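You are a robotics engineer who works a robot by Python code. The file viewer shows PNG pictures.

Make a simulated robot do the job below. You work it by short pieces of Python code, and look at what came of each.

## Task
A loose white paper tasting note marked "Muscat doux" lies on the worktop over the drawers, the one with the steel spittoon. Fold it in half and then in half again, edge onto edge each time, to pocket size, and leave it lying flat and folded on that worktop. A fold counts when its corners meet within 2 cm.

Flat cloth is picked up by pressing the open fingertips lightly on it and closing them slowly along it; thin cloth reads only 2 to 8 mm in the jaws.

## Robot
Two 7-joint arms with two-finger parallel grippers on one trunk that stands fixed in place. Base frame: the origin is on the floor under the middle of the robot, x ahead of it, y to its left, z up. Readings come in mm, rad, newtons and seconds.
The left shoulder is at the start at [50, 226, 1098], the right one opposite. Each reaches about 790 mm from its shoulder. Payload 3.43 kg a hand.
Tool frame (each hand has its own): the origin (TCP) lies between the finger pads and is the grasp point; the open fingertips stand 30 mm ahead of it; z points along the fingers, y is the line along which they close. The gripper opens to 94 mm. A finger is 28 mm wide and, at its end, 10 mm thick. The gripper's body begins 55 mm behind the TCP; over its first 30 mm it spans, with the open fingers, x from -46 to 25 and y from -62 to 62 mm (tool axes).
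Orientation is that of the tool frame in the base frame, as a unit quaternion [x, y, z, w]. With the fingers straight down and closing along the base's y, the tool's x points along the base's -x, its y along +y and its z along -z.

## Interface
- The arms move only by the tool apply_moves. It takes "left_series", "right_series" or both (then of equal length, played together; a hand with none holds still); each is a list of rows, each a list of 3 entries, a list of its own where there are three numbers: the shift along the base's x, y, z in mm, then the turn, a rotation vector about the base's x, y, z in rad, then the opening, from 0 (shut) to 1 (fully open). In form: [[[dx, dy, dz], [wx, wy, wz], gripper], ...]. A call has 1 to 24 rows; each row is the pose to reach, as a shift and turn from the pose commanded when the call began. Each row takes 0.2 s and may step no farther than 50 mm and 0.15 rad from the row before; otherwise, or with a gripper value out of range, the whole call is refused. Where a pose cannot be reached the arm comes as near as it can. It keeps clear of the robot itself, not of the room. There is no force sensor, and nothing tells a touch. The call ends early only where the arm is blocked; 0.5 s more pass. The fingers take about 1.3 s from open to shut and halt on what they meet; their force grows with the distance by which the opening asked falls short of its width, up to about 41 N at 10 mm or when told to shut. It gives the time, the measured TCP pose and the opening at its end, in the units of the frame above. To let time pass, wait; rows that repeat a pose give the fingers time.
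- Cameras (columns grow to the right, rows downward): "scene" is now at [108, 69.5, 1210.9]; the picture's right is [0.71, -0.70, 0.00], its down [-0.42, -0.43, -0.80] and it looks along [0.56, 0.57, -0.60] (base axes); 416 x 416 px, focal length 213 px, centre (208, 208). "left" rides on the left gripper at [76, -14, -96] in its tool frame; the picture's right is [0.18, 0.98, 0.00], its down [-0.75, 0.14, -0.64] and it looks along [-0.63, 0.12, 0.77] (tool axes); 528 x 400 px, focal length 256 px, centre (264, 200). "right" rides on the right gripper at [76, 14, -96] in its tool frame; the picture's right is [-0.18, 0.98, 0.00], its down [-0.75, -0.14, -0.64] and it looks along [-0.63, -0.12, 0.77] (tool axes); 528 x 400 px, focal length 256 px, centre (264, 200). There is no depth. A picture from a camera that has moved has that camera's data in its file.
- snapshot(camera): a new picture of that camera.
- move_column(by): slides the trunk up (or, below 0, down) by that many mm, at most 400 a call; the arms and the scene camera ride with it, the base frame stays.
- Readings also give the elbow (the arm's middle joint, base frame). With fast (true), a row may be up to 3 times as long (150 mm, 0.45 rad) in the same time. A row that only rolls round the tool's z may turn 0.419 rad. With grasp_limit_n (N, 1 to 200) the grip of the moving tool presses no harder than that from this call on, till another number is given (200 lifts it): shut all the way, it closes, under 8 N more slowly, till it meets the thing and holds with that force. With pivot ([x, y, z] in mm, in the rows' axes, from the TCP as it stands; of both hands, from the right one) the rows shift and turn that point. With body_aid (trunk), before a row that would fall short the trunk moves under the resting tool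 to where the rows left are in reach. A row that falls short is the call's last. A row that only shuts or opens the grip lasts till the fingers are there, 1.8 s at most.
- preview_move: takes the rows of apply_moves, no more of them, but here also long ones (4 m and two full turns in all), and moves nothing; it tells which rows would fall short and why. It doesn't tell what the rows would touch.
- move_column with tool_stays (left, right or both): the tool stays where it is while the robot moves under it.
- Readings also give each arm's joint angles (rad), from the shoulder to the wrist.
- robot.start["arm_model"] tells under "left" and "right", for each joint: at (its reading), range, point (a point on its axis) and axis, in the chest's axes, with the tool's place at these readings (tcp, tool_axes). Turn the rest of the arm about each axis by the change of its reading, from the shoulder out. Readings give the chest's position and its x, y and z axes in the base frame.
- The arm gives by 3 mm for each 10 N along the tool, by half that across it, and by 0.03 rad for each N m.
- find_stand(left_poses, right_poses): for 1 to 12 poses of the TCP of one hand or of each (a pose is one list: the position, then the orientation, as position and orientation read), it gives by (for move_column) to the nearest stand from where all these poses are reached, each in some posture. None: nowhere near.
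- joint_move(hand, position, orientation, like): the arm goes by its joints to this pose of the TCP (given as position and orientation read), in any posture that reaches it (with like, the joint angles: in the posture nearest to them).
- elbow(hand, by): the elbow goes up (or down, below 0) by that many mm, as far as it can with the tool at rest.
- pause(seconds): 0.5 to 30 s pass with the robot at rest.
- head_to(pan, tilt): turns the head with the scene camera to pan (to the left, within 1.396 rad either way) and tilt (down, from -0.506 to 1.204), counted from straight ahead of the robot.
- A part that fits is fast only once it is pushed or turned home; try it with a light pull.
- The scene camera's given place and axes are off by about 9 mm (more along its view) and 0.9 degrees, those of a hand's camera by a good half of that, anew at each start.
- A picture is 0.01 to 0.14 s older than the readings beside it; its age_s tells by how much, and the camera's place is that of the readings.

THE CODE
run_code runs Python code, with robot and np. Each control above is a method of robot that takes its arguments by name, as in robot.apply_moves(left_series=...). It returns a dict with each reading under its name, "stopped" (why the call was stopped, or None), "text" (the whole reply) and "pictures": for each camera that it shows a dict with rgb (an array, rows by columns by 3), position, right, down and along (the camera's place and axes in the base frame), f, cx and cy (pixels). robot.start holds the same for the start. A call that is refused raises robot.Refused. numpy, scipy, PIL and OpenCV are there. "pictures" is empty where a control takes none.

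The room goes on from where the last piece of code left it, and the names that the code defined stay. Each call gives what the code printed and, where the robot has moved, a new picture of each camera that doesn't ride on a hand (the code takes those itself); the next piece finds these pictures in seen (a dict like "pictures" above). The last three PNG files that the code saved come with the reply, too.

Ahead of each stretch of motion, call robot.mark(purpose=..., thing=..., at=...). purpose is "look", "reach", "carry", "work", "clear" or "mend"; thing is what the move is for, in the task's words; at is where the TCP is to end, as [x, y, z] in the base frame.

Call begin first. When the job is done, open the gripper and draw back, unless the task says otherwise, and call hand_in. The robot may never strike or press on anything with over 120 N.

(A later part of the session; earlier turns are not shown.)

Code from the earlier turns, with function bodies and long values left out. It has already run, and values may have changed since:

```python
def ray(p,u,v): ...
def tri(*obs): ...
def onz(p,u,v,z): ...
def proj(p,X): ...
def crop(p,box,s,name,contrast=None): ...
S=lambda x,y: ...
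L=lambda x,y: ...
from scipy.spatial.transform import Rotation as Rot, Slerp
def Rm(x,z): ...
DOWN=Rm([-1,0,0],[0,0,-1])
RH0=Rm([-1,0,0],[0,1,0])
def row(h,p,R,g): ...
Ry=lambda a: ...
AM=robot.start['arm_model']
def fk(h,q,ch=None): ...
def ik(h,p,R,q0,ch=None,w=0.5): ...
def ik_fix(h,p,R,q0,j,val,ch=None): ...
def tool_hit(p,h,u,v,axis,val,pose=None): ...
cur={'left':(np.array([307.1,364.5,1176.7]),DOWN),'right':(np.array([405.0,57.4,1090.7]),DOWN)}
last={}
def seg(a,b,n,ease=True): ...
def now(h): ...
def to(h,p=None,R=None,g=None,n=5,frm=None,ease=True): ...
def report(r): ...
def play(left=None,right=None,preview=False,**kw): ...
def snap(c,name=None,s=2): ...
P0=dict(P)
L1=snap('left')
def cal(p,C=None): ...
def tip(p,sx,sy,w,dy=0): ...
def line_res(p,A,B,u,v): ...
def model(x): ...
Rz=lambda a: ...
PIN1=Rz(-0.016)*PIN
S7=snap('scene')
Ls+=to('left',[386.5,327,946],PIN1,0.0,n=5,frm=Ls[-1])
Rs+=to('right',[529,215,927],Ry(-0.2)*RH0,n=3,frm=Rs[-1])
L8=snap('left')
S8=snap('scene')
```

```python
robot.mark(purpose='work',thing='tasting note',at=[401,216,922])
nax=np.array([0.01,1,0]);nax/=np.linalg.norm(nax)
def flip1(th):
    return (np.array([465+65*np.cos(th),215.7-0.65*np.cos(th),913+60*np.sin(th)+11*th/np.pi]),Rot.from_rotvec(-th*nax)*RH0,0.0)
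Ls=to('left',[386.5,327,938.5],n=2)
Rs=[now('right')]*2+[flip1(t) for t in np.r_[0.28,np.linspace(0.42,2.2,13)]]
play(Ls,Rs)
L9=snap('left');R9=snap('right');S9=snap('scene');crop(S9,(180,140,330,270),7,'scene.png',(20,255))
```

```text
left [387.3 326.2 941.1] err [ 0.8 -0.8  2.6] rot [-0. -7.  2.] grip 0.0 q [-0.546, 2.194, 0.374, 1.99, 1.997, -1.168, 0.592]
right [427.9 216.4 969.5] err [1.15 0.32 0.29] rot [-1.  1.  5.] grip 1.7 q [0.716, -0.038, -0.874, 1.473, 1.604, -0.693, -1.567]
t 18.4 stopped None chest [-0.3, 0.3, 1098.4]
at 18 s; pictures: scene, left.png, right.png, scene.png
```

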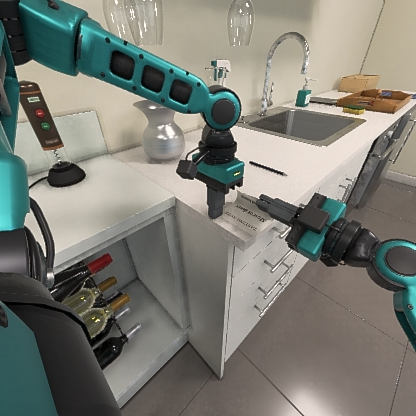

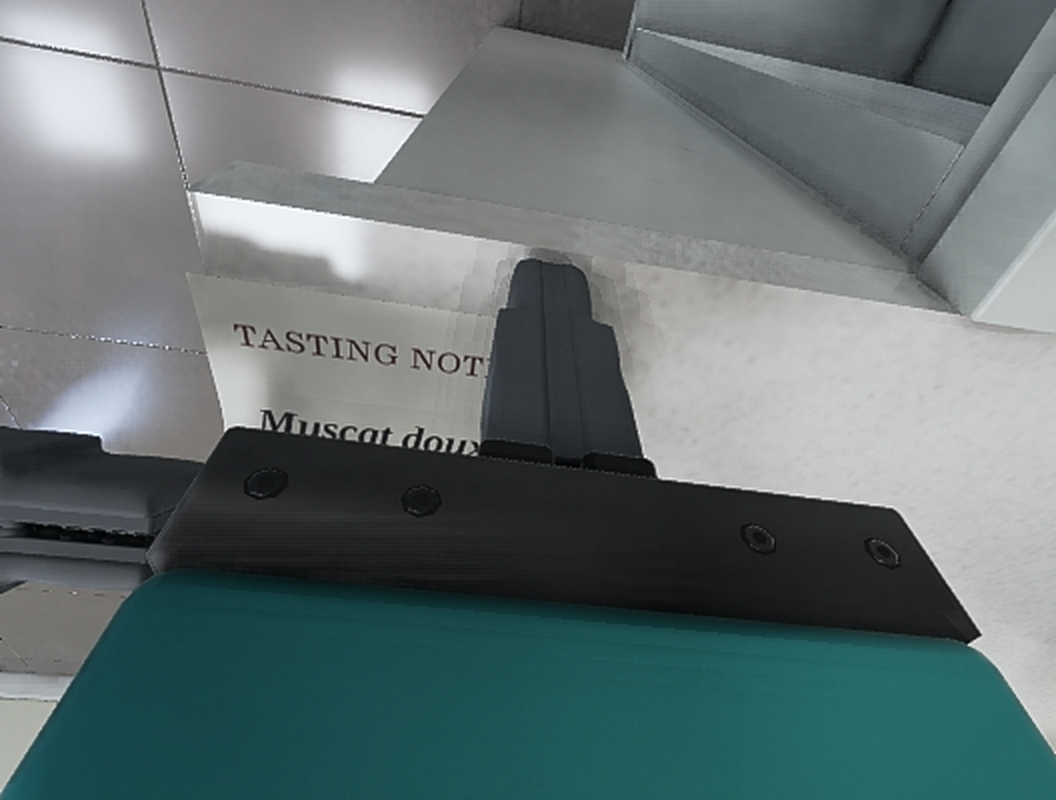

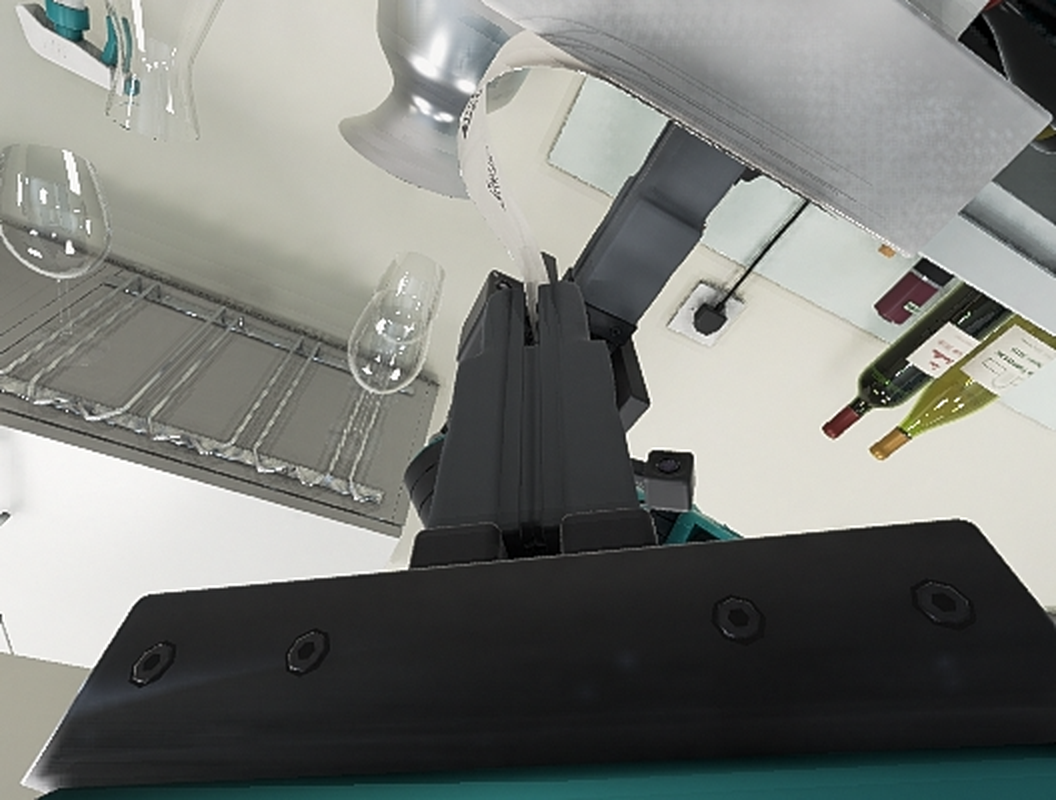

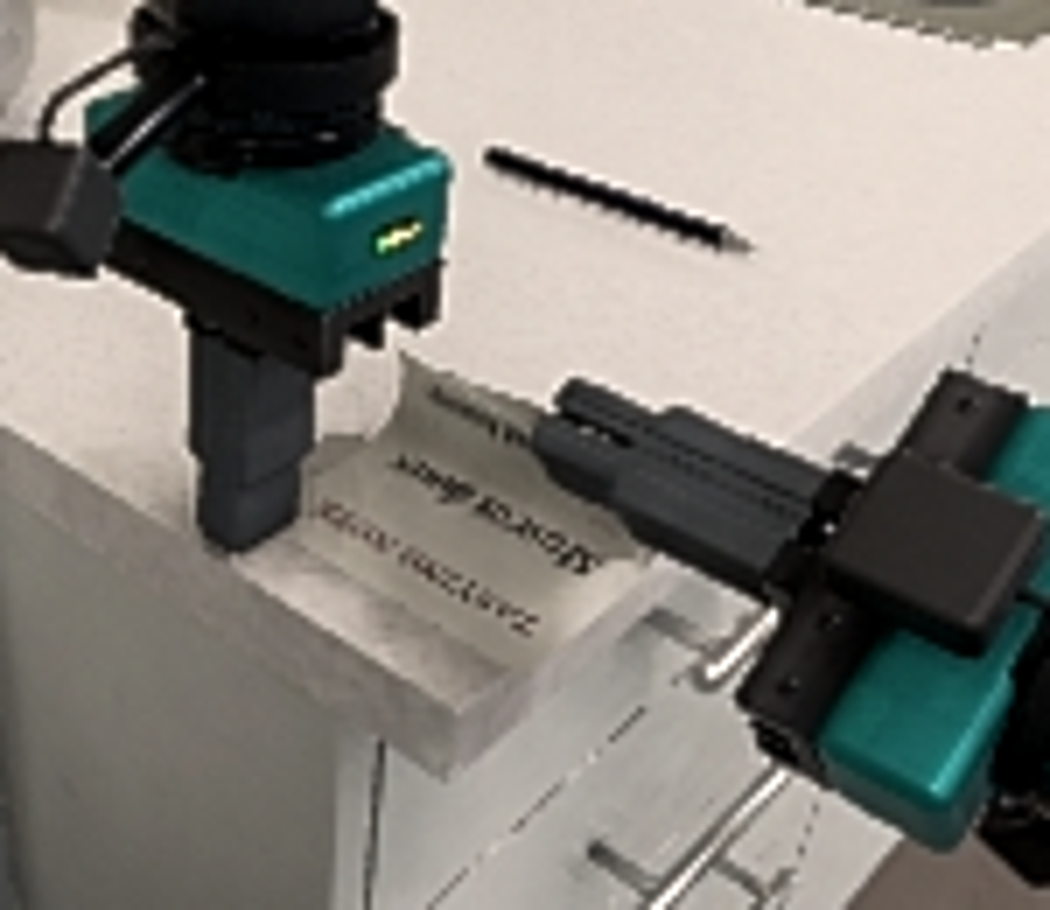

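```python
play(right=[flip1(t) for t in np.linspace(2.33,2.9,6)])
L10=snap('left');R10=snap('right');S10=snap('scene');crop(S10,(180,140,330,270),7,'scene.png',(20,255))
```

```text
left [387.3 326.2 941.1] err [ 0.8 -0.8  2.6] rot [-0. -7.  0.] grip 0.0 q [-0.546, 2.194, 0.374, 1.99, 1.997, -1.168, 0.592]
right [401.3 217.8 937.6] err [-0.59  1.47  0.09] rot [-0. -3.  0.] grip 1.7 q [0.611, -0.021, -0.902, 1.529, 1.571, -0.654, -2.318]
t 20.0 stopped None chest [-0.3, 0.3, 1098.4]
at 20 s; pictures: scene, left.png, right.png, scene.png
```

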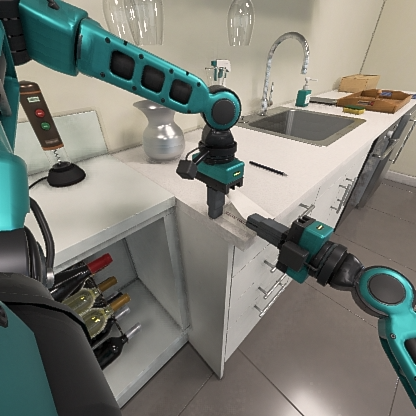

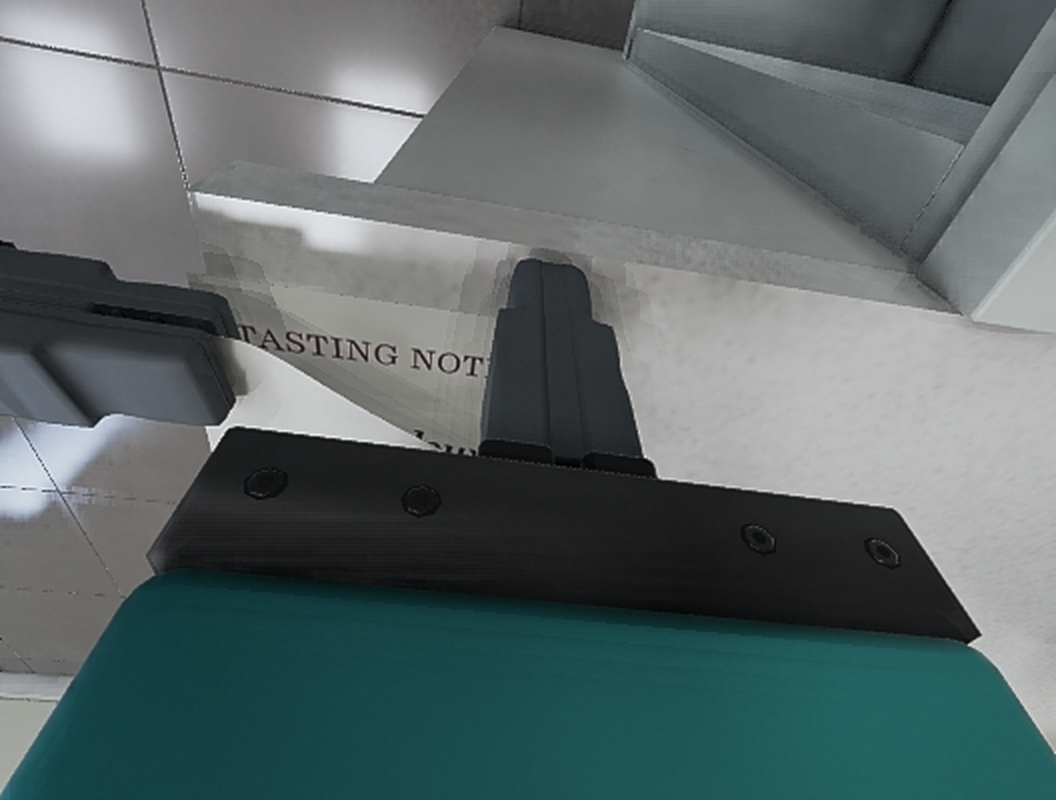

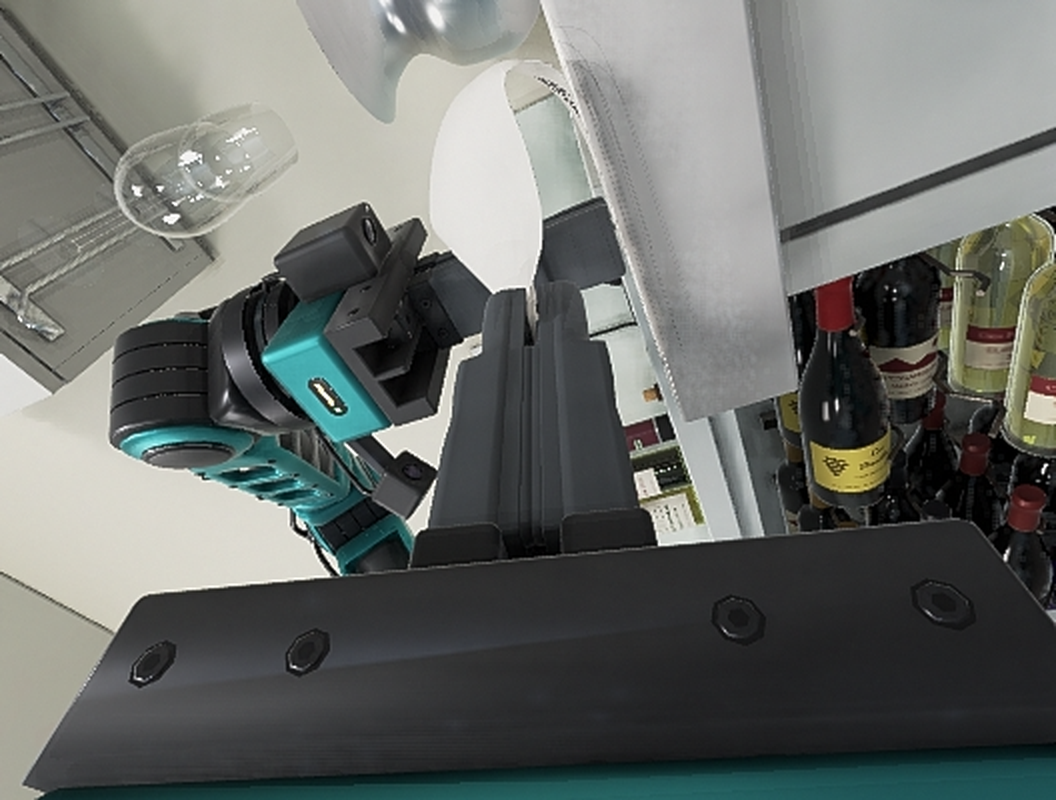

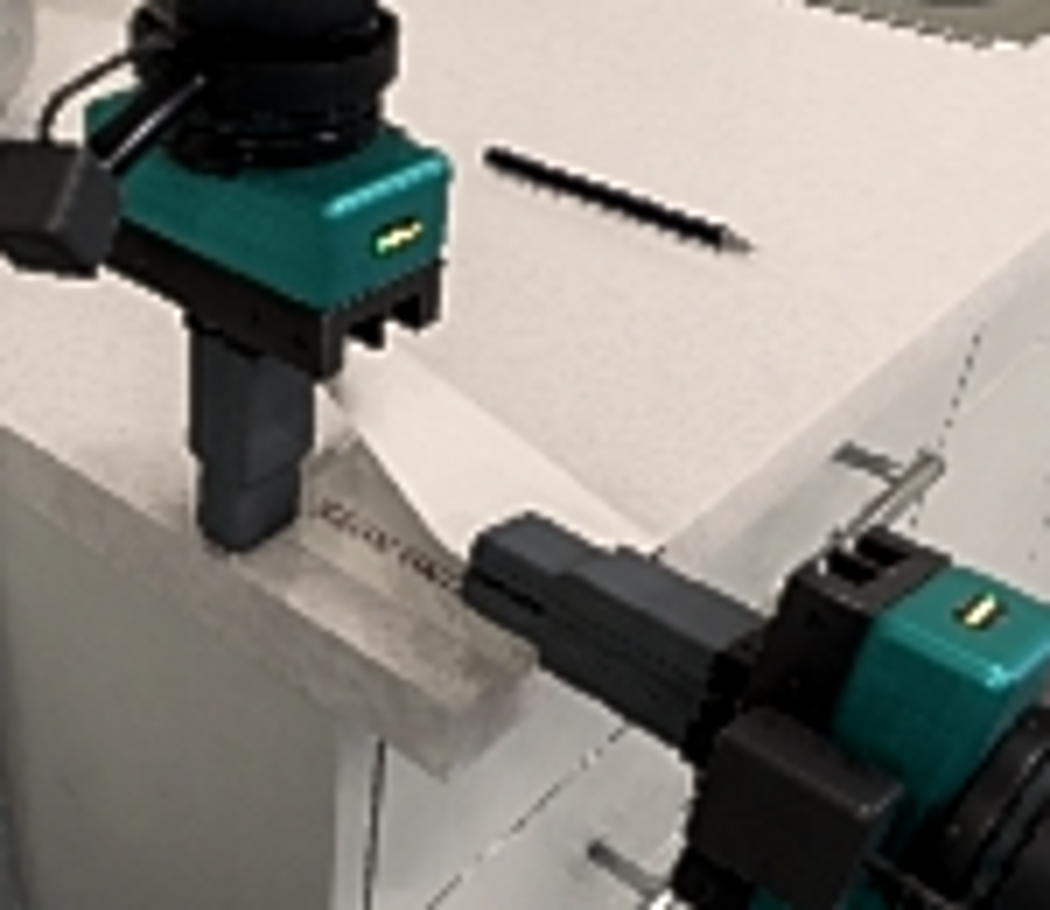

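```python
RF=Rot.from_rotvec(-np.pi*nax)*RH0
play(right=to('right',[400,216,920],RF,n=3))
L11=snap('left');R11=snap('right');S11=snap('scene');crop(S11,(180,140,330,270),7,'scene.png',(20,255))
```

```text
left [387.2 326.1 941. ] err [ 0.7 -0.9  2.5] rot [-0. -7.  4.] grip 0.0 q [-0.548, 2.194, 0.374, 1.99, 1.997, -1.166, 0.592]
right [398.7 215.3 923.1] err [-1.3 -0.7  3.1] rot [11. -4.  2.] grip 1.7 q [0.571, -0.026, -0.89, 1.508, 1.604, -0.66, -2.642]
t 21.0 stopped None chest [-0.9, -0.8, 1097.7]
at 21 s; pictures: scene, left.png, right.png, scene.png
```

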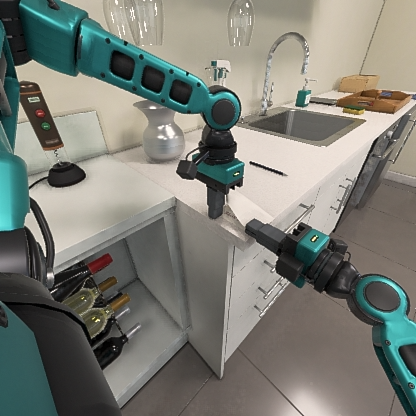

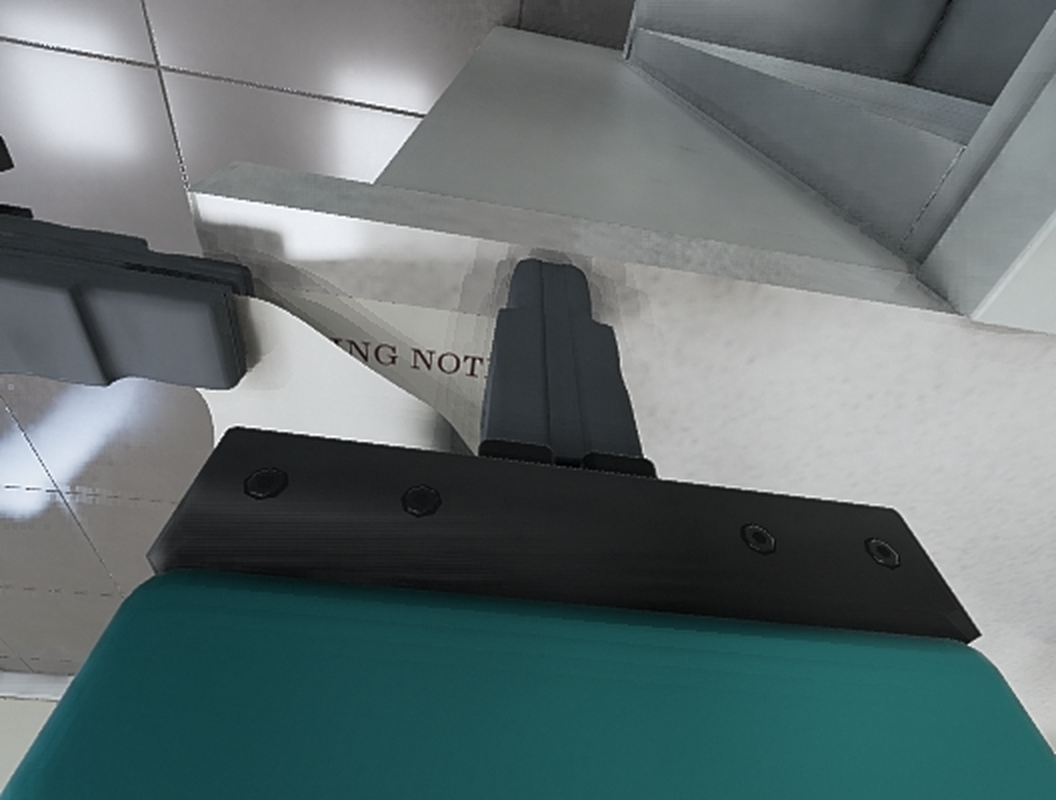

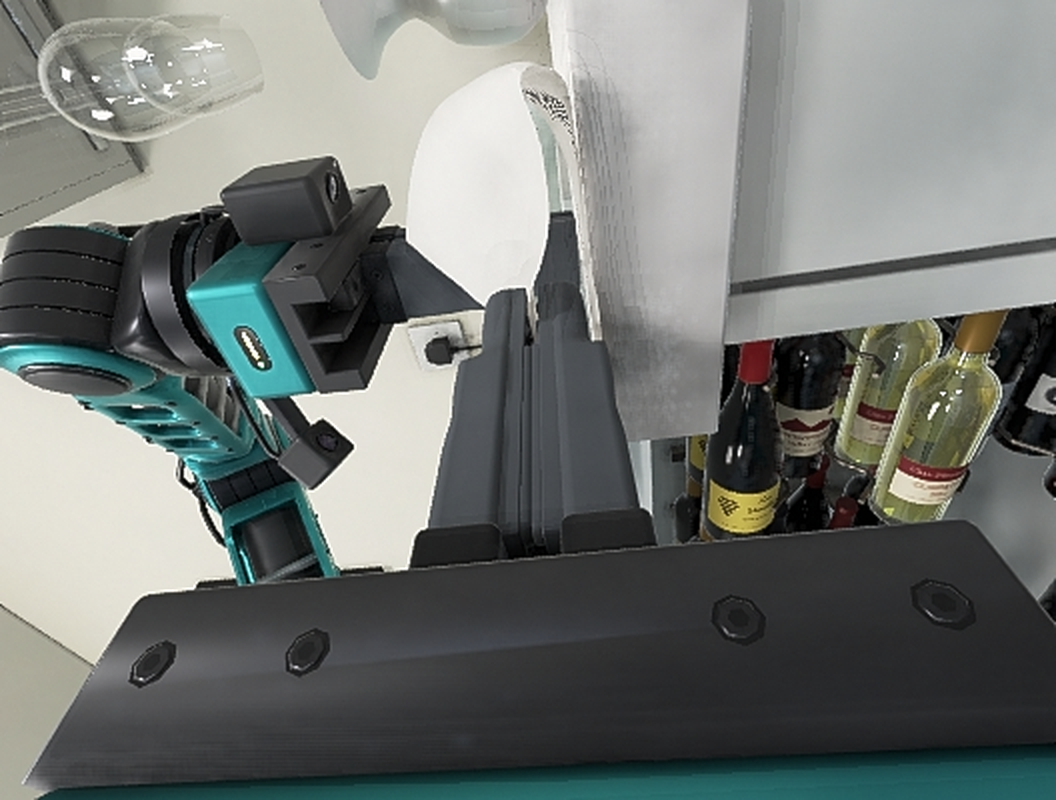

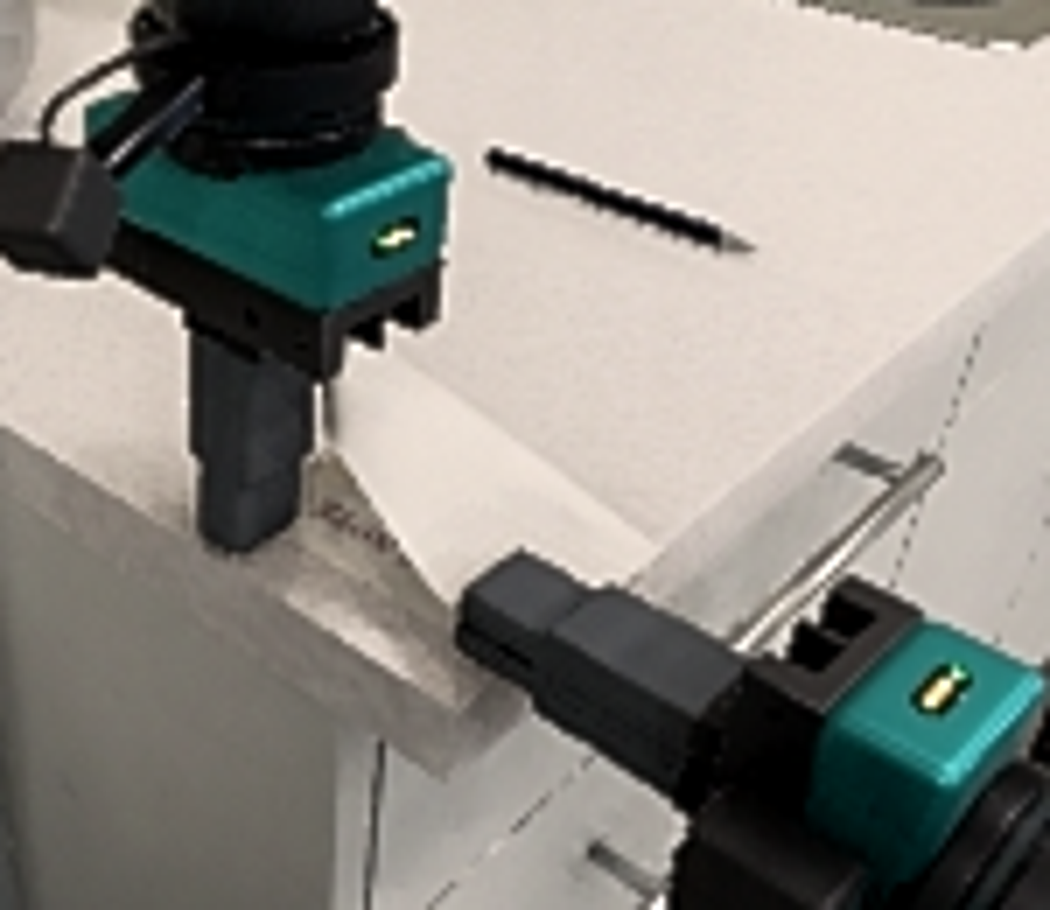

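```python
from scipy.interpolate import CubicSpline,PchipInterpolator
def spline(h,pts,R=None,g=None,n=10):
    a=now(h);Pp=np.vstack([a[0]]+[np.array(p,float) for p in pts])
    d=np.r_[0,np.cumsum(np.linalg.norm(np.diff(Pp,axis=0),axis=1))];d/=d[-1]
    cs=PchipInterpolator(d,Pp);sl=Slerp([0,1],Rot.concatenate([a[1],a[1] if R is None else R]));g=a[2] if g is None else g
    out=[]
    for i in range(1,n+1):
        s=i/n;s=min(1,0.5*s+0.5*(0.5-0.5*np.cos(np.pi*s)))
        out.append((cs(s),sl(s),a[2]+(g-a[2])*s))
    return out
PRESS=Rz(-0.01)*Ry(0.018)*DOWN
robot.mark(purpose='reach',thing='tasting note',at=[440,262,1000])
play(spline('left',[[384,328,955],[380,326,1000],[392,305,1032],[425,272,1022],[438,262,1000]],PRESS,n=11))
L12=snap('left');R12=snap('right');S12=snap('scene');crop(S12,(180,140,330,270),7,'scene.png',(20,255))
```

```text
left [ 438.   262.6 1001. ] err [0.  0.6 1. ] rot [ 6. -0.  2.] grip 0.0 q [-0.693, 2.386, 0.677, 1.794, 2.14, -1.299, 0.663]
right [398.8 215.2 923.1] err [-1.2 -0.8  3.1] rot [11. -2.  2.] grip 1.7 q [0.572, -0.026, -0.89, 1.511, 1.602, -0.661, -2.634]
t 23.6 stopped None chest [-0.7, 0.0, 1096.7]
at 24 s; pictures: scene, left.png, right.png, scene.png
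```

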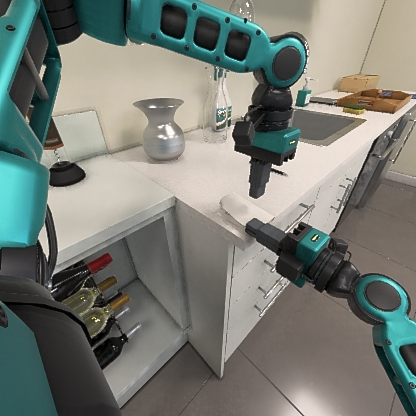

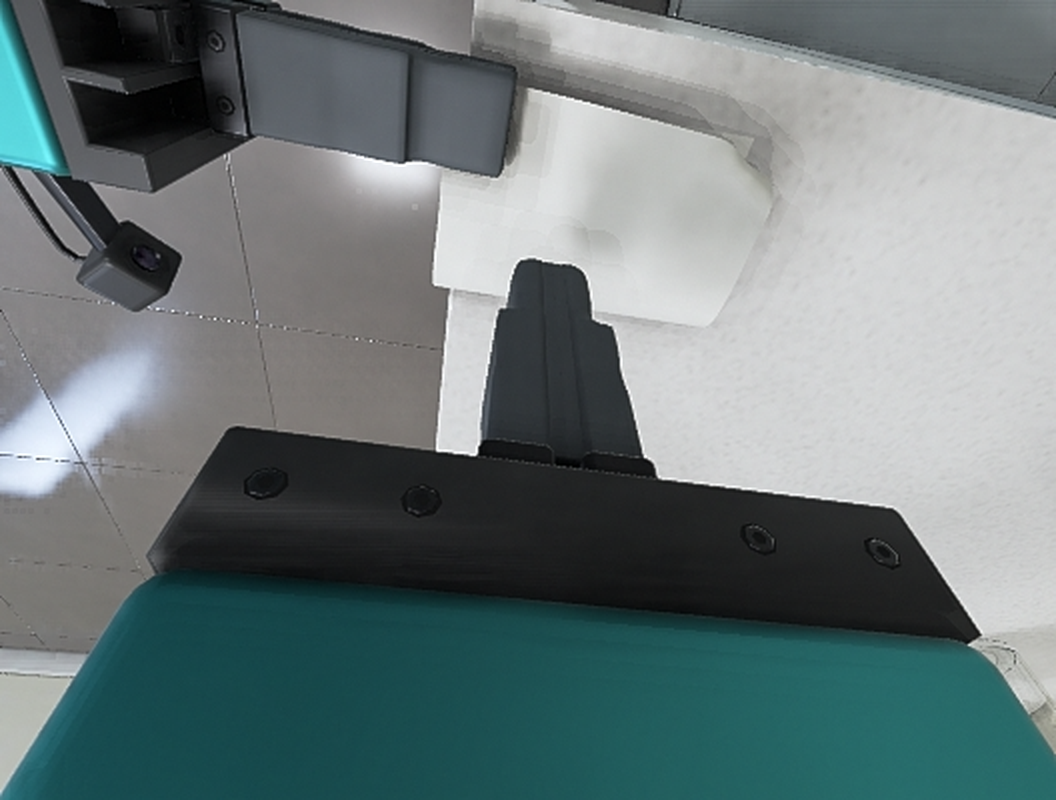

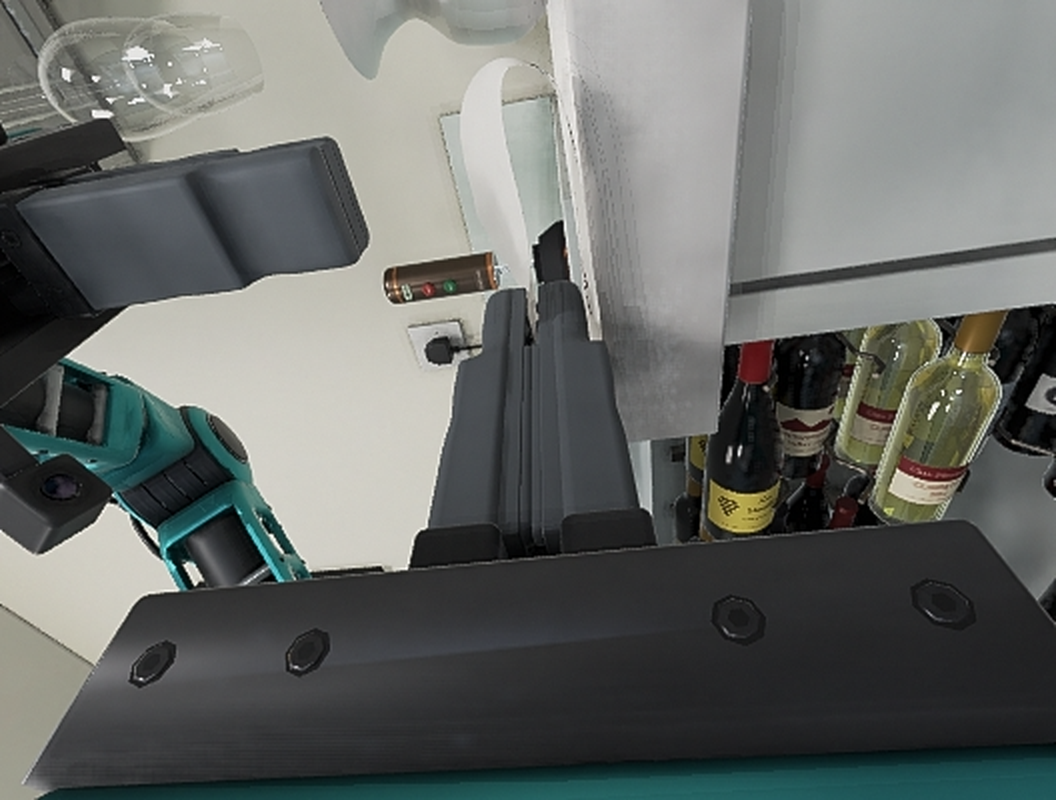

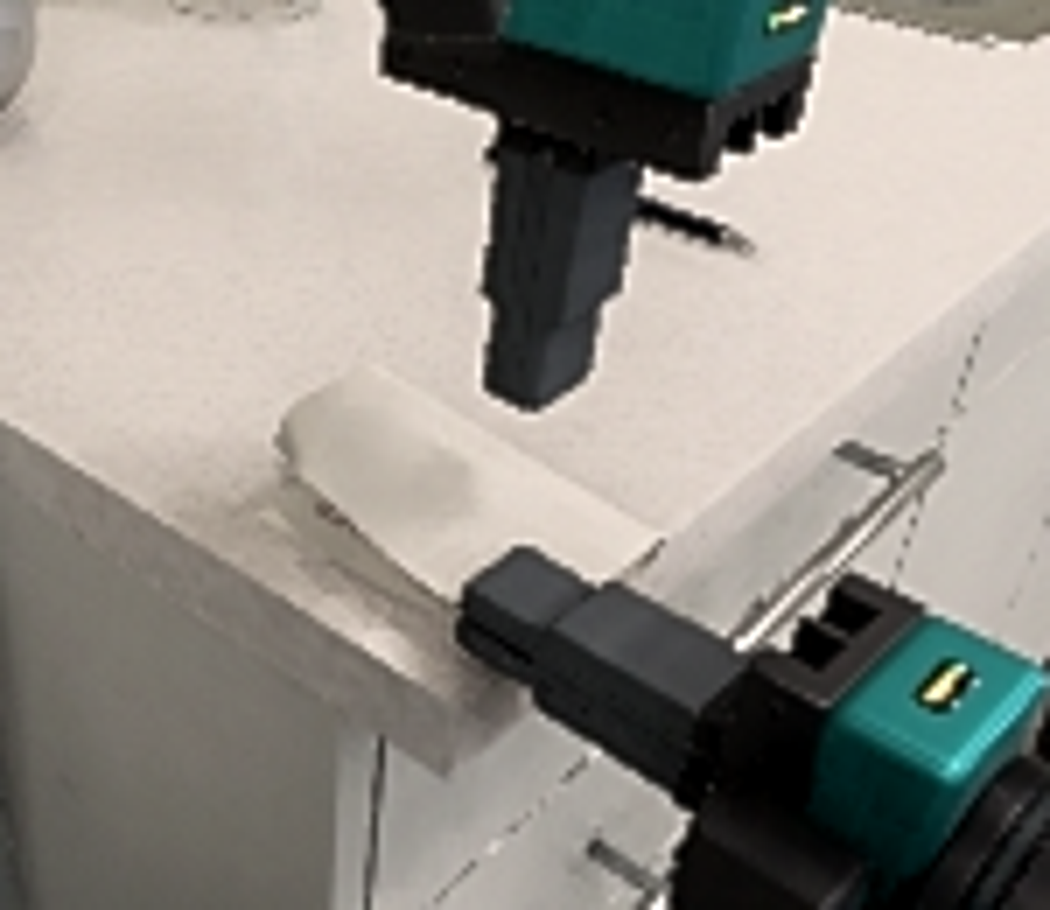

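```python
crop(L12,(200,0,420,180),5,'a.png',(90,250))
crop(R12,(210,10,330,180),6,'b.png',(60,255))
crop(S12,(205,180,285,245),12,'c.png',(100,250))
for nm,X in {'A':[391,226,910.5],'B':[392,331,910.5],'F0':[465,225,910.5],'F1':[466,330,910.5]}.items():
    print(nm,(proj(cal(L12),X)-[200,0])*5,(proj(cal(S12),X)-[205,180])*12)
```

```text
A [128.69 189.25] [602.64 680.92]
B [882.54 348.26] [141.31 401.44]
F0 [ 86.68 708.45] [850.35 477.55]
F1 [689.63 803.88] [395.91 243.95]
at 24 s; pictures: a.png, b.png, c.png
```

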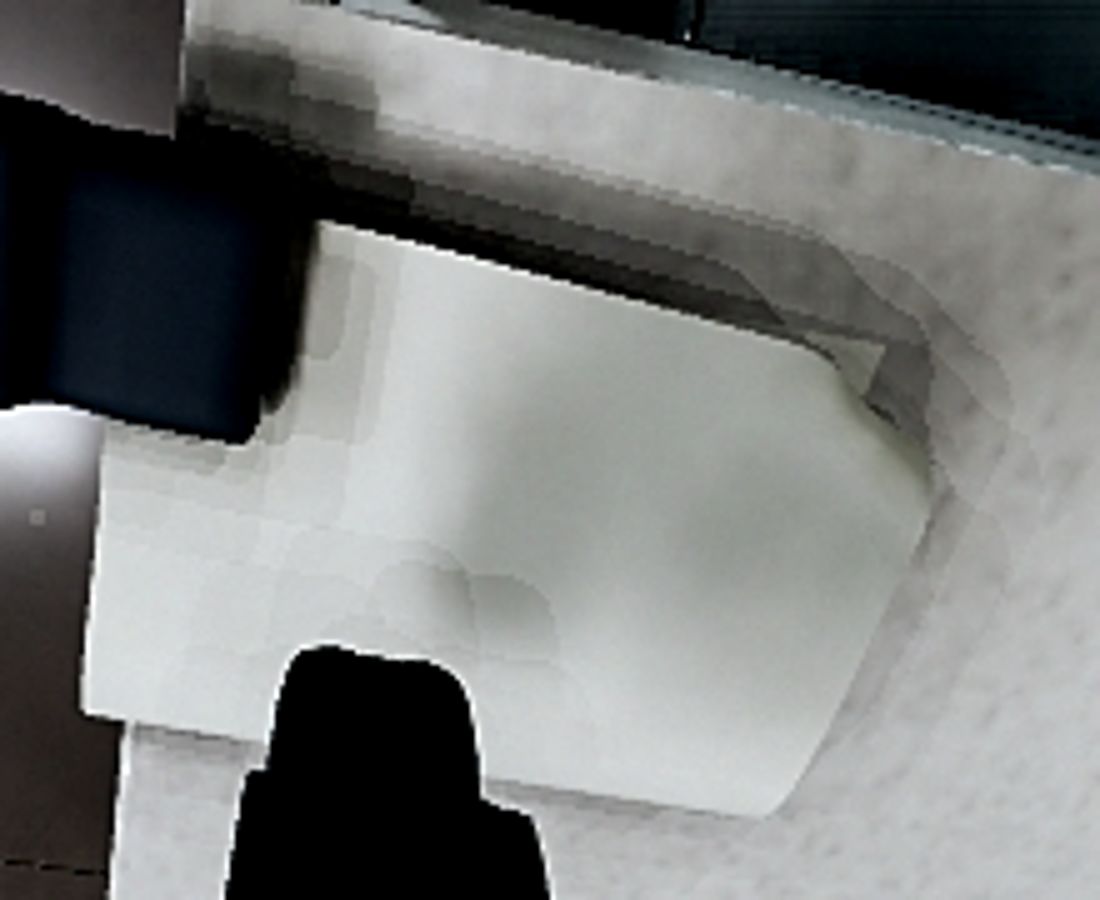

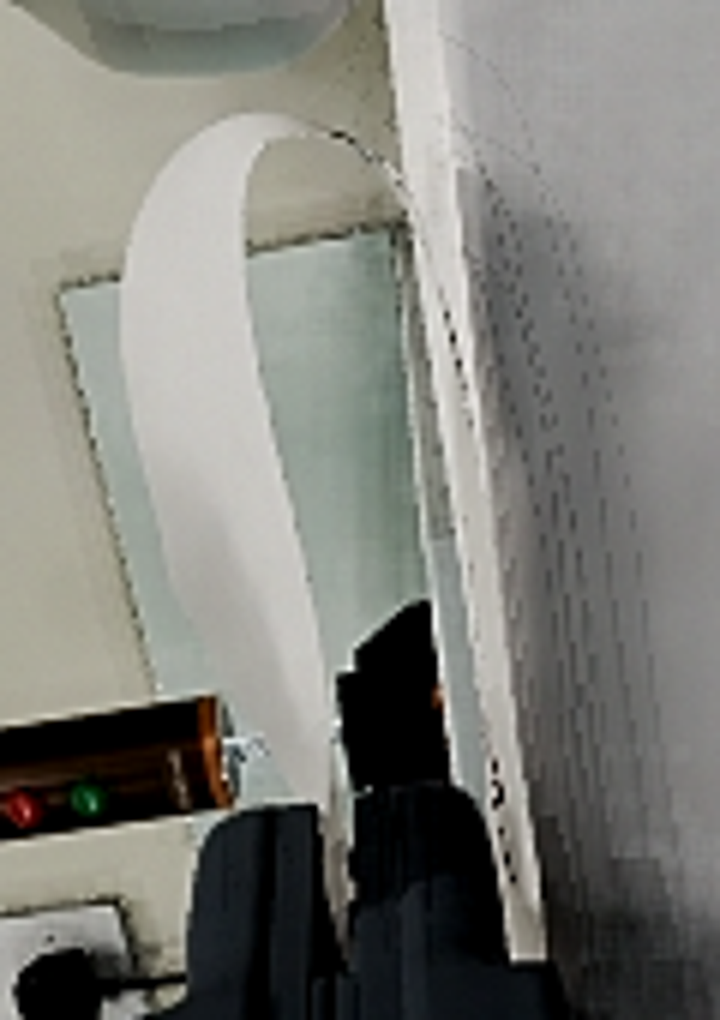

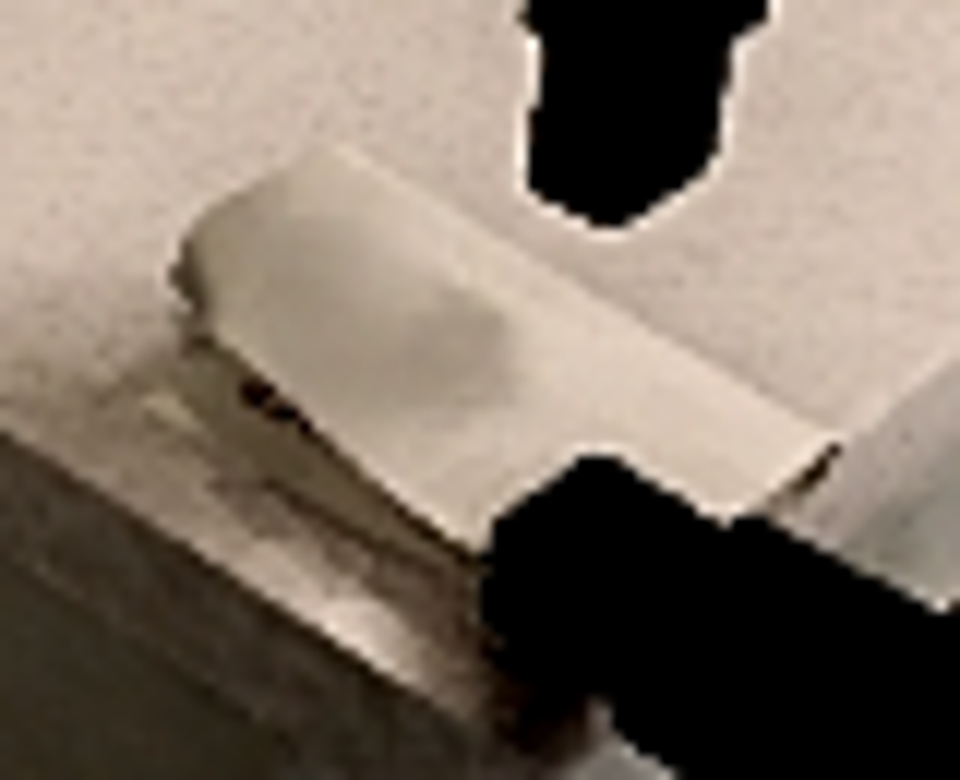

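```python
l=cal(L12);s_=cal(S12);r_=cal(R12)
print(tri((l,200+810/5,345/5),(s_,205+215/12,180+335/12)))
print(tri((l,200+932/5,505/5),(s_,205+185/12,180+240/12)))
print(tri((l,200+770/5,815/5),(s_,205+330/12,180+145/12)))
print(tri((l,200+85/5,712/5),(s_,205+838/12,180+440/12),(r_,210+250/6,10+112/6)))
print('loop top near',onz(r_,210+122/6,10+320/6,0)*0, [ (lambda o,d:o+d*(225-o[1])/d[1])(*ray(r_,210+u/6,10+v/6)) for u,v in [(122,320),(250,112),(170,590)]])
# average several still pictures to see the flap better
acc=[robot.snapshot(camera='scene')['pictures']['scene']['rgb'].astype(float) for i in range(6)]
q=dict(S12);q['rgb']=np.mean(acc,0);crop(q,(210,190,240,222),28,'a.png',(90,230))
acc=[robot.snapshot(camera='left')['pictures']['left']['rgb'].astype(float) for i in range(6)]
q=dict(L12);q['rgb']=np.mean(acc,0);crop(q,(340,50,410,120),14,'b.png',(110,230))
```

```text
(array([389.11, 310.21, 938.06]), [0.5, 0.5])
(array([403.61, 331.45, 941.23]), [0.0, 0.0])
(array([449.23, 331.91, 940.14]), [2.8, 2.8])
(array([462.41, 226.51, 920.22]), [1.8, 1.2, 2.4])
loop top near [ 0. -0.  0.] [array([455.75, 225.  , 930.92]), array([464.7 , 225.  , 921.23]), array([439.47, 225.  , 931.81])]
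at 24 s; pictures: a.png, b.png
```

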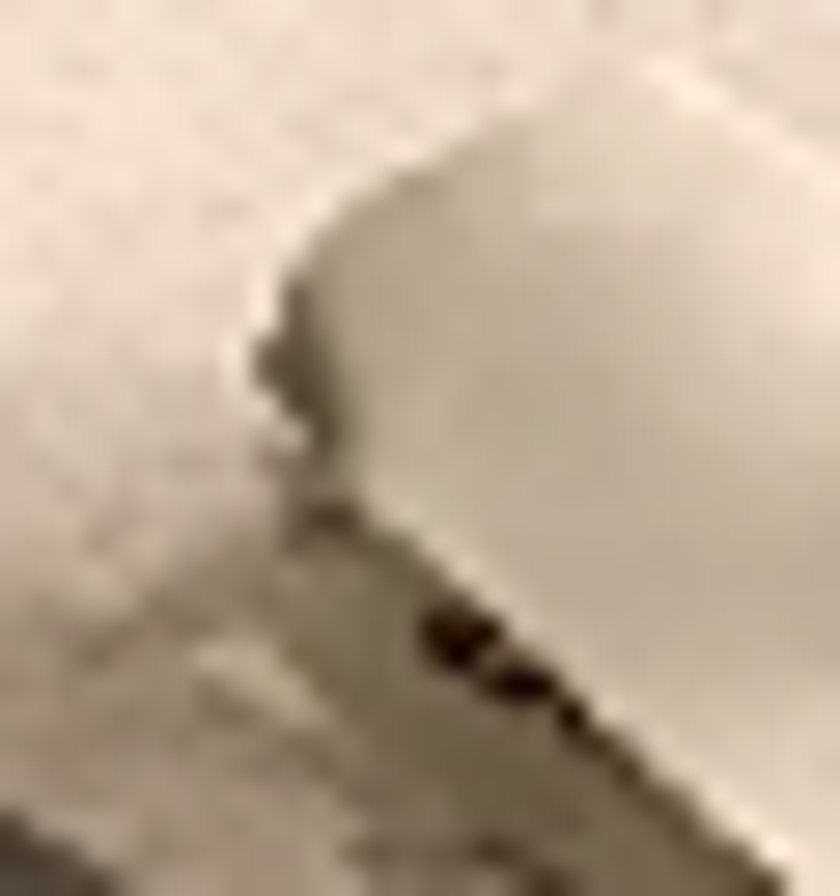

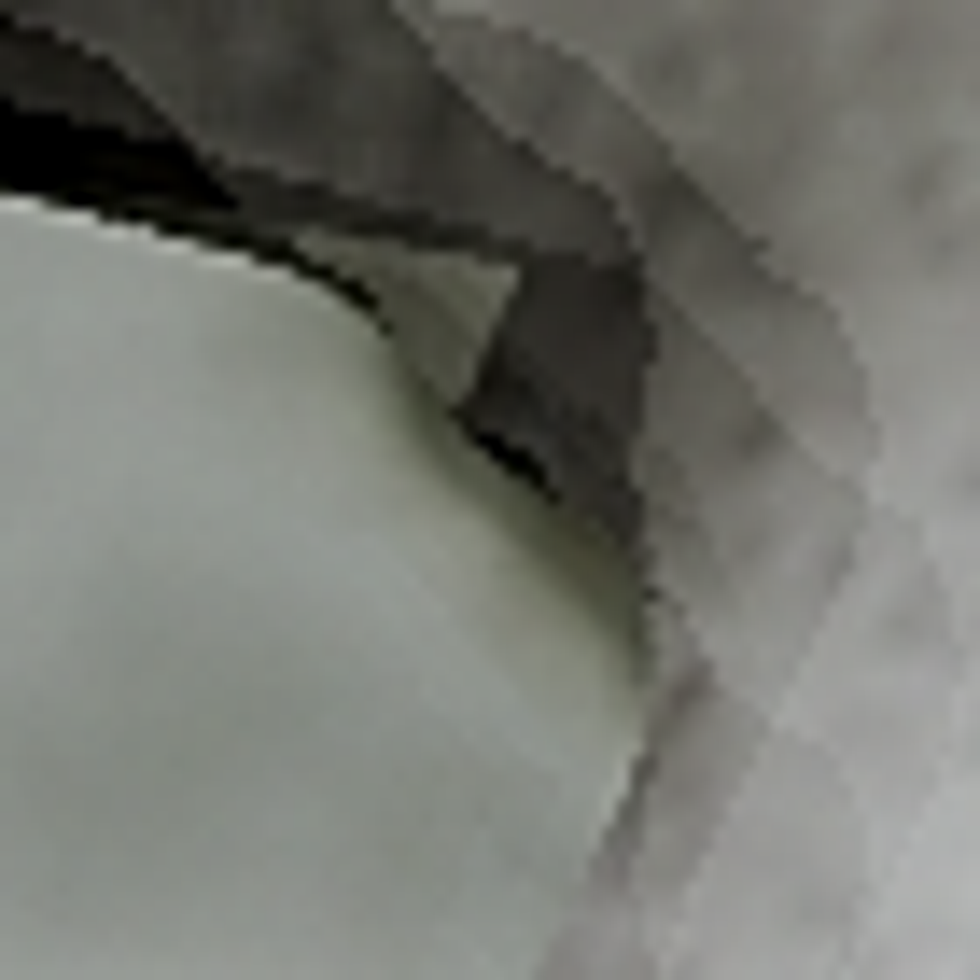

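```python
pose=(L12['tp'],L12['tR'])
print('body front edge',tool_hit(l,'left',228/2,429/2,2,-55,pose),tool_hit(l,'left',898/2,508/2,2,-55,pose))
print('on x=25',[tool_hit(l,'left',u/2,v/2,0,25,pose) for u,v in[(228,429),(898,508),(147,560),(982,637),(120,600),(1005,675),(5,795)]])
def heading(a_deg,al_deg):
    a=np.radians(a_deg);al=np.radians(al_deg)
    h=np.array([-np.sin(a),-np.cos(a),0]);o=np.array([-np.cos(a),np.sin(a),0])
    return h,o,Rm(o,h*np.cos(al)+[0,0,-np.sin(al)])
h_,o_,RC=heading(27,21)
tipof=lambda p,R:np.array(p)+R.apply([0,0,30])
tcpof=lambda t,R:np.array(t,float)-R.apply([0,0,30])
def tipspline(h,pts,R=None,g=None,n=10):
    a=now(h);keep=cur[h];cur[h]=(tipof(a[0],a[1]),a[1])
    out=spline(h,pts,R,g,n);cur[h]=keep
    return [(tcpof(p,R_),R_,g_) for p,R_,g_ in out]
Ls=tipspline('left',[[438,315,978],[436,350,966],[433,353,946]],RC,0.2,n=13)
play(Ls,preview=True)
q=np.array(last['left_joint angles'])
for p,R,g in Ls:
    q,e=ik('left',p,R,q);k=fk('left',q)[2];print(q,round(e,1),'elbow',k[3].round(),'wrist',k[5].round(),'low body',(p+R.apply([0,50,-55])).round())
print('cooler top',tri((cal(L1),680/2,131/2),(cal(P0['left']),637/2,232/2)))
```

```text
body front edge [ 24.01 -48.67 -55.  ] [ 24.18  46.52 -55.  ]
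on x=25 [array([ 25.  , -48.11, -55.94]), array([ 25.  ,  45.45, -55.77]), array([ 25.  , -47.85, -74.43]), array([ 25.  ,  44.55, -74.91]), array([ 25.  , -47.97, -78.57]), array([ 25.  ,  44.11, -79.21]), array([ 25.  , -47.39, -92.92])]
left hand would fall short: row 10, 11, 12, 13 (row 10: joint 1, 5 at its end (1 is at the shoulder); short by 3.0 mm and 0.035 rad; no clear posture reaches the last pose from here; it does with the tool turned by [0.227, -0.122, 0.0] rad about the base axes; with body_aid the robot looks for a place from which the rows are in reach)
[-0.7   2.34  0.69  1.77  2.17 -1.31  0.59] 0.0 elbow [ 203.  436. 1255.] wrist [ 444.  279. 1192.] low body [ 442.  322. 1054.]
[-0.71  2.29  0.7   1.73  2.2  -1.33  0.5 ] 0.0 elbow [ 198.  446. 1245.] wrist [ 449.  301. 1192.] low body [ 444.  334. 1052.]
[-0.74  2.23  0.72  1.69  2.25 -1.36  0.4 ] 0.0 elbow [ 193.  457. 1232.] wrist [ 454.  327. 1191.] low body [ 448.  348. 1048.]
[-0.77  2.18  0.74  1.62  2.32 -1.4   0.28] 0.0 elbow [ 190.  467. 1219.] wrist [ 461.  357. 1186.] low body [ 452.  364. 1042.]
[-0.82  2.14  0.76  1.54  2.39 -1.45  0.15] 0.0 elbow [ 188.  474. 1206.] wrist [ 469.  388. 1178.] low body [ 456.  380. 1034.]
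[-0.89  2.12  0.79  1.45  2.47 -1.52  0.02] 0.0 elbow [ 190.  478. 1193.] wrist [ 478.  419. 1166.] low body [ 461.  395. 1025.]
[-0.96  2.11  0.82  1.33  2.56 -1.59 -0.11] 0.0 elbow [ 195.  479. 1181.] wrist [ 487.  450. 1150.] low body [ 465.  411. 1013.]
[-1.05  2.12  0.84  1.21  2.65 -1.69 -0.24] 0.0 elbow [ 204.  478. 1169.] wrist [ 496.  479. 1130.] low body [ 469.  426. 1000.]
[-1.15  2.14  0.87  1.08  2.74 -1.78 -0.35] 0.0 elbow [ 215.  474. 1156.] wrist [ 504.  503. 1108.] low body [472. 437. 985.]
[-1.15  2.17  0.75  1.03  2.86 -1.83 -0.47] 7.6 elbow [ 222.  469. 1157.] wrist [ 505.  516. 1091.] low body [474. 441. 970.]
[-1.15  2.13  0.76  1.08  2.86 -1.83 -0.49] 27.9 elbow [ 212.  477. 1153.] wrist [ 495.  520. 1081.] low body [476. 442. 955.]
[-1.15  2.09  0.76  1.12  2.86 -1.84 -0.52] 45.2 elbow [ 205.  482. 1150.] wrist [ 486.  522. 1072.] low body [477. 441. 941.]
[-1.15  2.07  0.75  1.15  2.86 -1.84 -0.54] 58.6 elbow [ 199.  486. 1147.] wrist [ 480.  523. 1065.] low body [477. 440. 930.]
cooler top (array([369.12, 458.21, 900.17]), [0.8, 0.8])
at 24 s; pictures: scene
```

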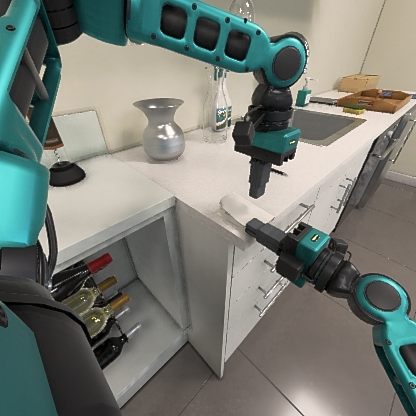

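```python
def ikpath(h,rows,q=None,ch=None):
    q=np.array(last[h+'_joint angles']) if q is None else q
    for p,R,g in rows: q,e=ik(h,p,R,q,ch)
    return q,e
for a in (27,15,0,-15):
  for al in (21,30,40):
    h_,o_,RC=heading(a,al)
    Ls=tipspline('left',[[438,315,978],[433,350,966],[428,351,946]],RC,0.2,n=6)
    q,e=ikpath('left',Ls);k=fk('left',q)[2]
    best=None
    for v in (-0.4,0,0.4,0.8,1.2):
        q2,e2=ik_fix('left',Ls[-1][0],RC,q,2,v)
        rg=np.array(AM['left']['range']);mg=np.min(np.minimum(q2-rg[:,0],rg[:,1]-q2))
        if e2<1 and(best is None or mg>best[0]): best=(round(mg,2),q2,fk('left',q2)[2][3].round())
    print(a,al,q,round(e,1),k[3].round(),'| best',best)
```

```text
27 21 [-1.15  2.06  0.76  1.16  2.86 -1.84 -0.54] 55.2 [ 197.  487. 1146.] | best None
27 30 [-1.15  2.15  0.71  1.09  2.86 -1.82 -0.58] 21.7 [ 217.  474. 1154.] | best None
27 40 [-1.15  2.16  0.78  1.09  2.74 -1.77 -0.54] 0.0 [ 220.  471. 1157.] | best None
15 21 [-1.15  1.93  0.82  1.25  2.86 -1.69 -0.39] 44.4 [ 165.  505. 1133.] | best None
15 30 [-1.15  2.02  0.78  1.17  2.86 -1.68 -0.43] 10.0 [ 188.  493. 1143.] | best None
15 40 [-1.1   2.02  0.82  1.23  2.7  -1.62 -0.35] 0.0 [ 184.  494. 1149.] | best (np.float64(0.06), array([-1.09,  2.02,  0.8 ,  1.23,  2.71, -1.62, -0.35]), array([ 185.,  493., 1151.]))
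0 21 [-1.15  1.78  0.88  1.38  2.86 -1.47 -0.25] 26.1 [ 126.  520. 1116.] | best (np.float64(0.27), array([ 0.61,  1.15, -0.4 ,  1.25,  2.38, -1.74,  0.06]), array([140., 499., 998.]))
0 30 [-1.08  1.86  0.78  1.33  2.84 -1.46 -0.25] 0.0 [ 145.  513. 1131.] | best (np.float64(0.03), array([-1.09,  1.86,  0.8 ,  1.33,  2.83, -1.46, -0.25]), array([ 144.,  513., 1130.]))
0 40 [-0.96  1.86  0.75  1.42  2.66 -1.41 -0.12] 0.0 [ 138.  514. 1141.] | best (np.float64(0.16), array([-0.99,  1.85,  0.8 ,  1.42,  2.64, -1.42, -0.11]), array([ 138.,  514., 1137.]))
-15 21 [-1.15  1.64  0.9   1.52  2.86 -1.24 -0.14] 4.3 [  87.  528. 1099.] | best (np.float64(0.21), array([ 0.32,  1.43, -0.4 ,  1.5 ,  2.66, -1.31,  0.  ]), array([  83.,  526., 1054.]))
-15 30 [-0.85  1.66  0.67  1.56  2.71 -1.21 -0.02] 0.0 [  89.  527. 1110.] | best (np.float64(0.38), array([ 0.39,  1.44, -0.4 ,  1.56,  2.48, -1.31,  0.15]), array([  84.,  526., 1060.]))
-15 40 [-0.76  1.68  0.66  1.62  2.51 -1.22  0.16] 0.0 [  92.  527. 1118.] | best (np.float64(0.6), array([ 0.5 ,  1.42, -0.4 ,  1.62,  2.26, -1.37,  0.33]), array([  91.,  525., 1058.]))
at 24 s; pictures: none, as the robot has not moved
```

```python
h_,o_,RC=heading(5,33)
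Ls=tipspline('left',[[436,312,974],[431,346,962],[428,349,944]],RC,0.18,n=11)
full=Ls+[(tcpof([425,316,939],RC),RC,.18),(tcpof([398,312,942],RC),RC,.03)]
print(robot.preview_move(left_series=[row('left',*x) for x in full])['text'])
```

```text
every row is in reach
at 24 s; pictures: scene
```

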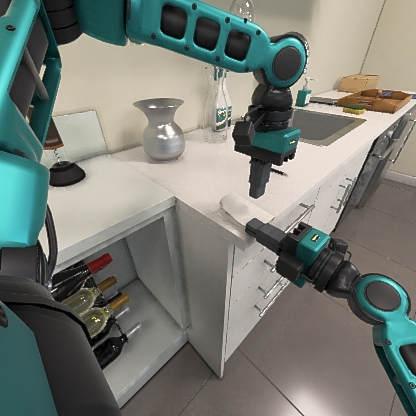

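```python
robot.mark(purpose='mend',thing='tasting note',at=list(map(float,Ls[-1][0].round())))
play(Ls)
L13=snap('left');S13=snap('scene');crop(S13,(180,140,330,270),7,'scene.png',(20,255));crop(L13,(130,20,350,220),5,'a.png',(60,250))
```

```text
left [430.3 372.2 960.2] err [ 0.11 -1.86 -0.14] rot [-4. -7.  2.] grip 15.9 q [-1.094, 1.92, 0.782, 1.297, 2.815, -1.508, -0.295]
right [398.8 215.1 923.1] err [-1.2 -0.9  3.1] rot [11. -3.  3.] grip 1.7 q [0.572, -0.026, -0.89, 1.511, 1.602, -0.661, -2.634]
t 26.2 stopped None chest [-0.6, 0.0, 1096.7]
at 26 s; pictures: scene, left.png, scene.png, a.png
```

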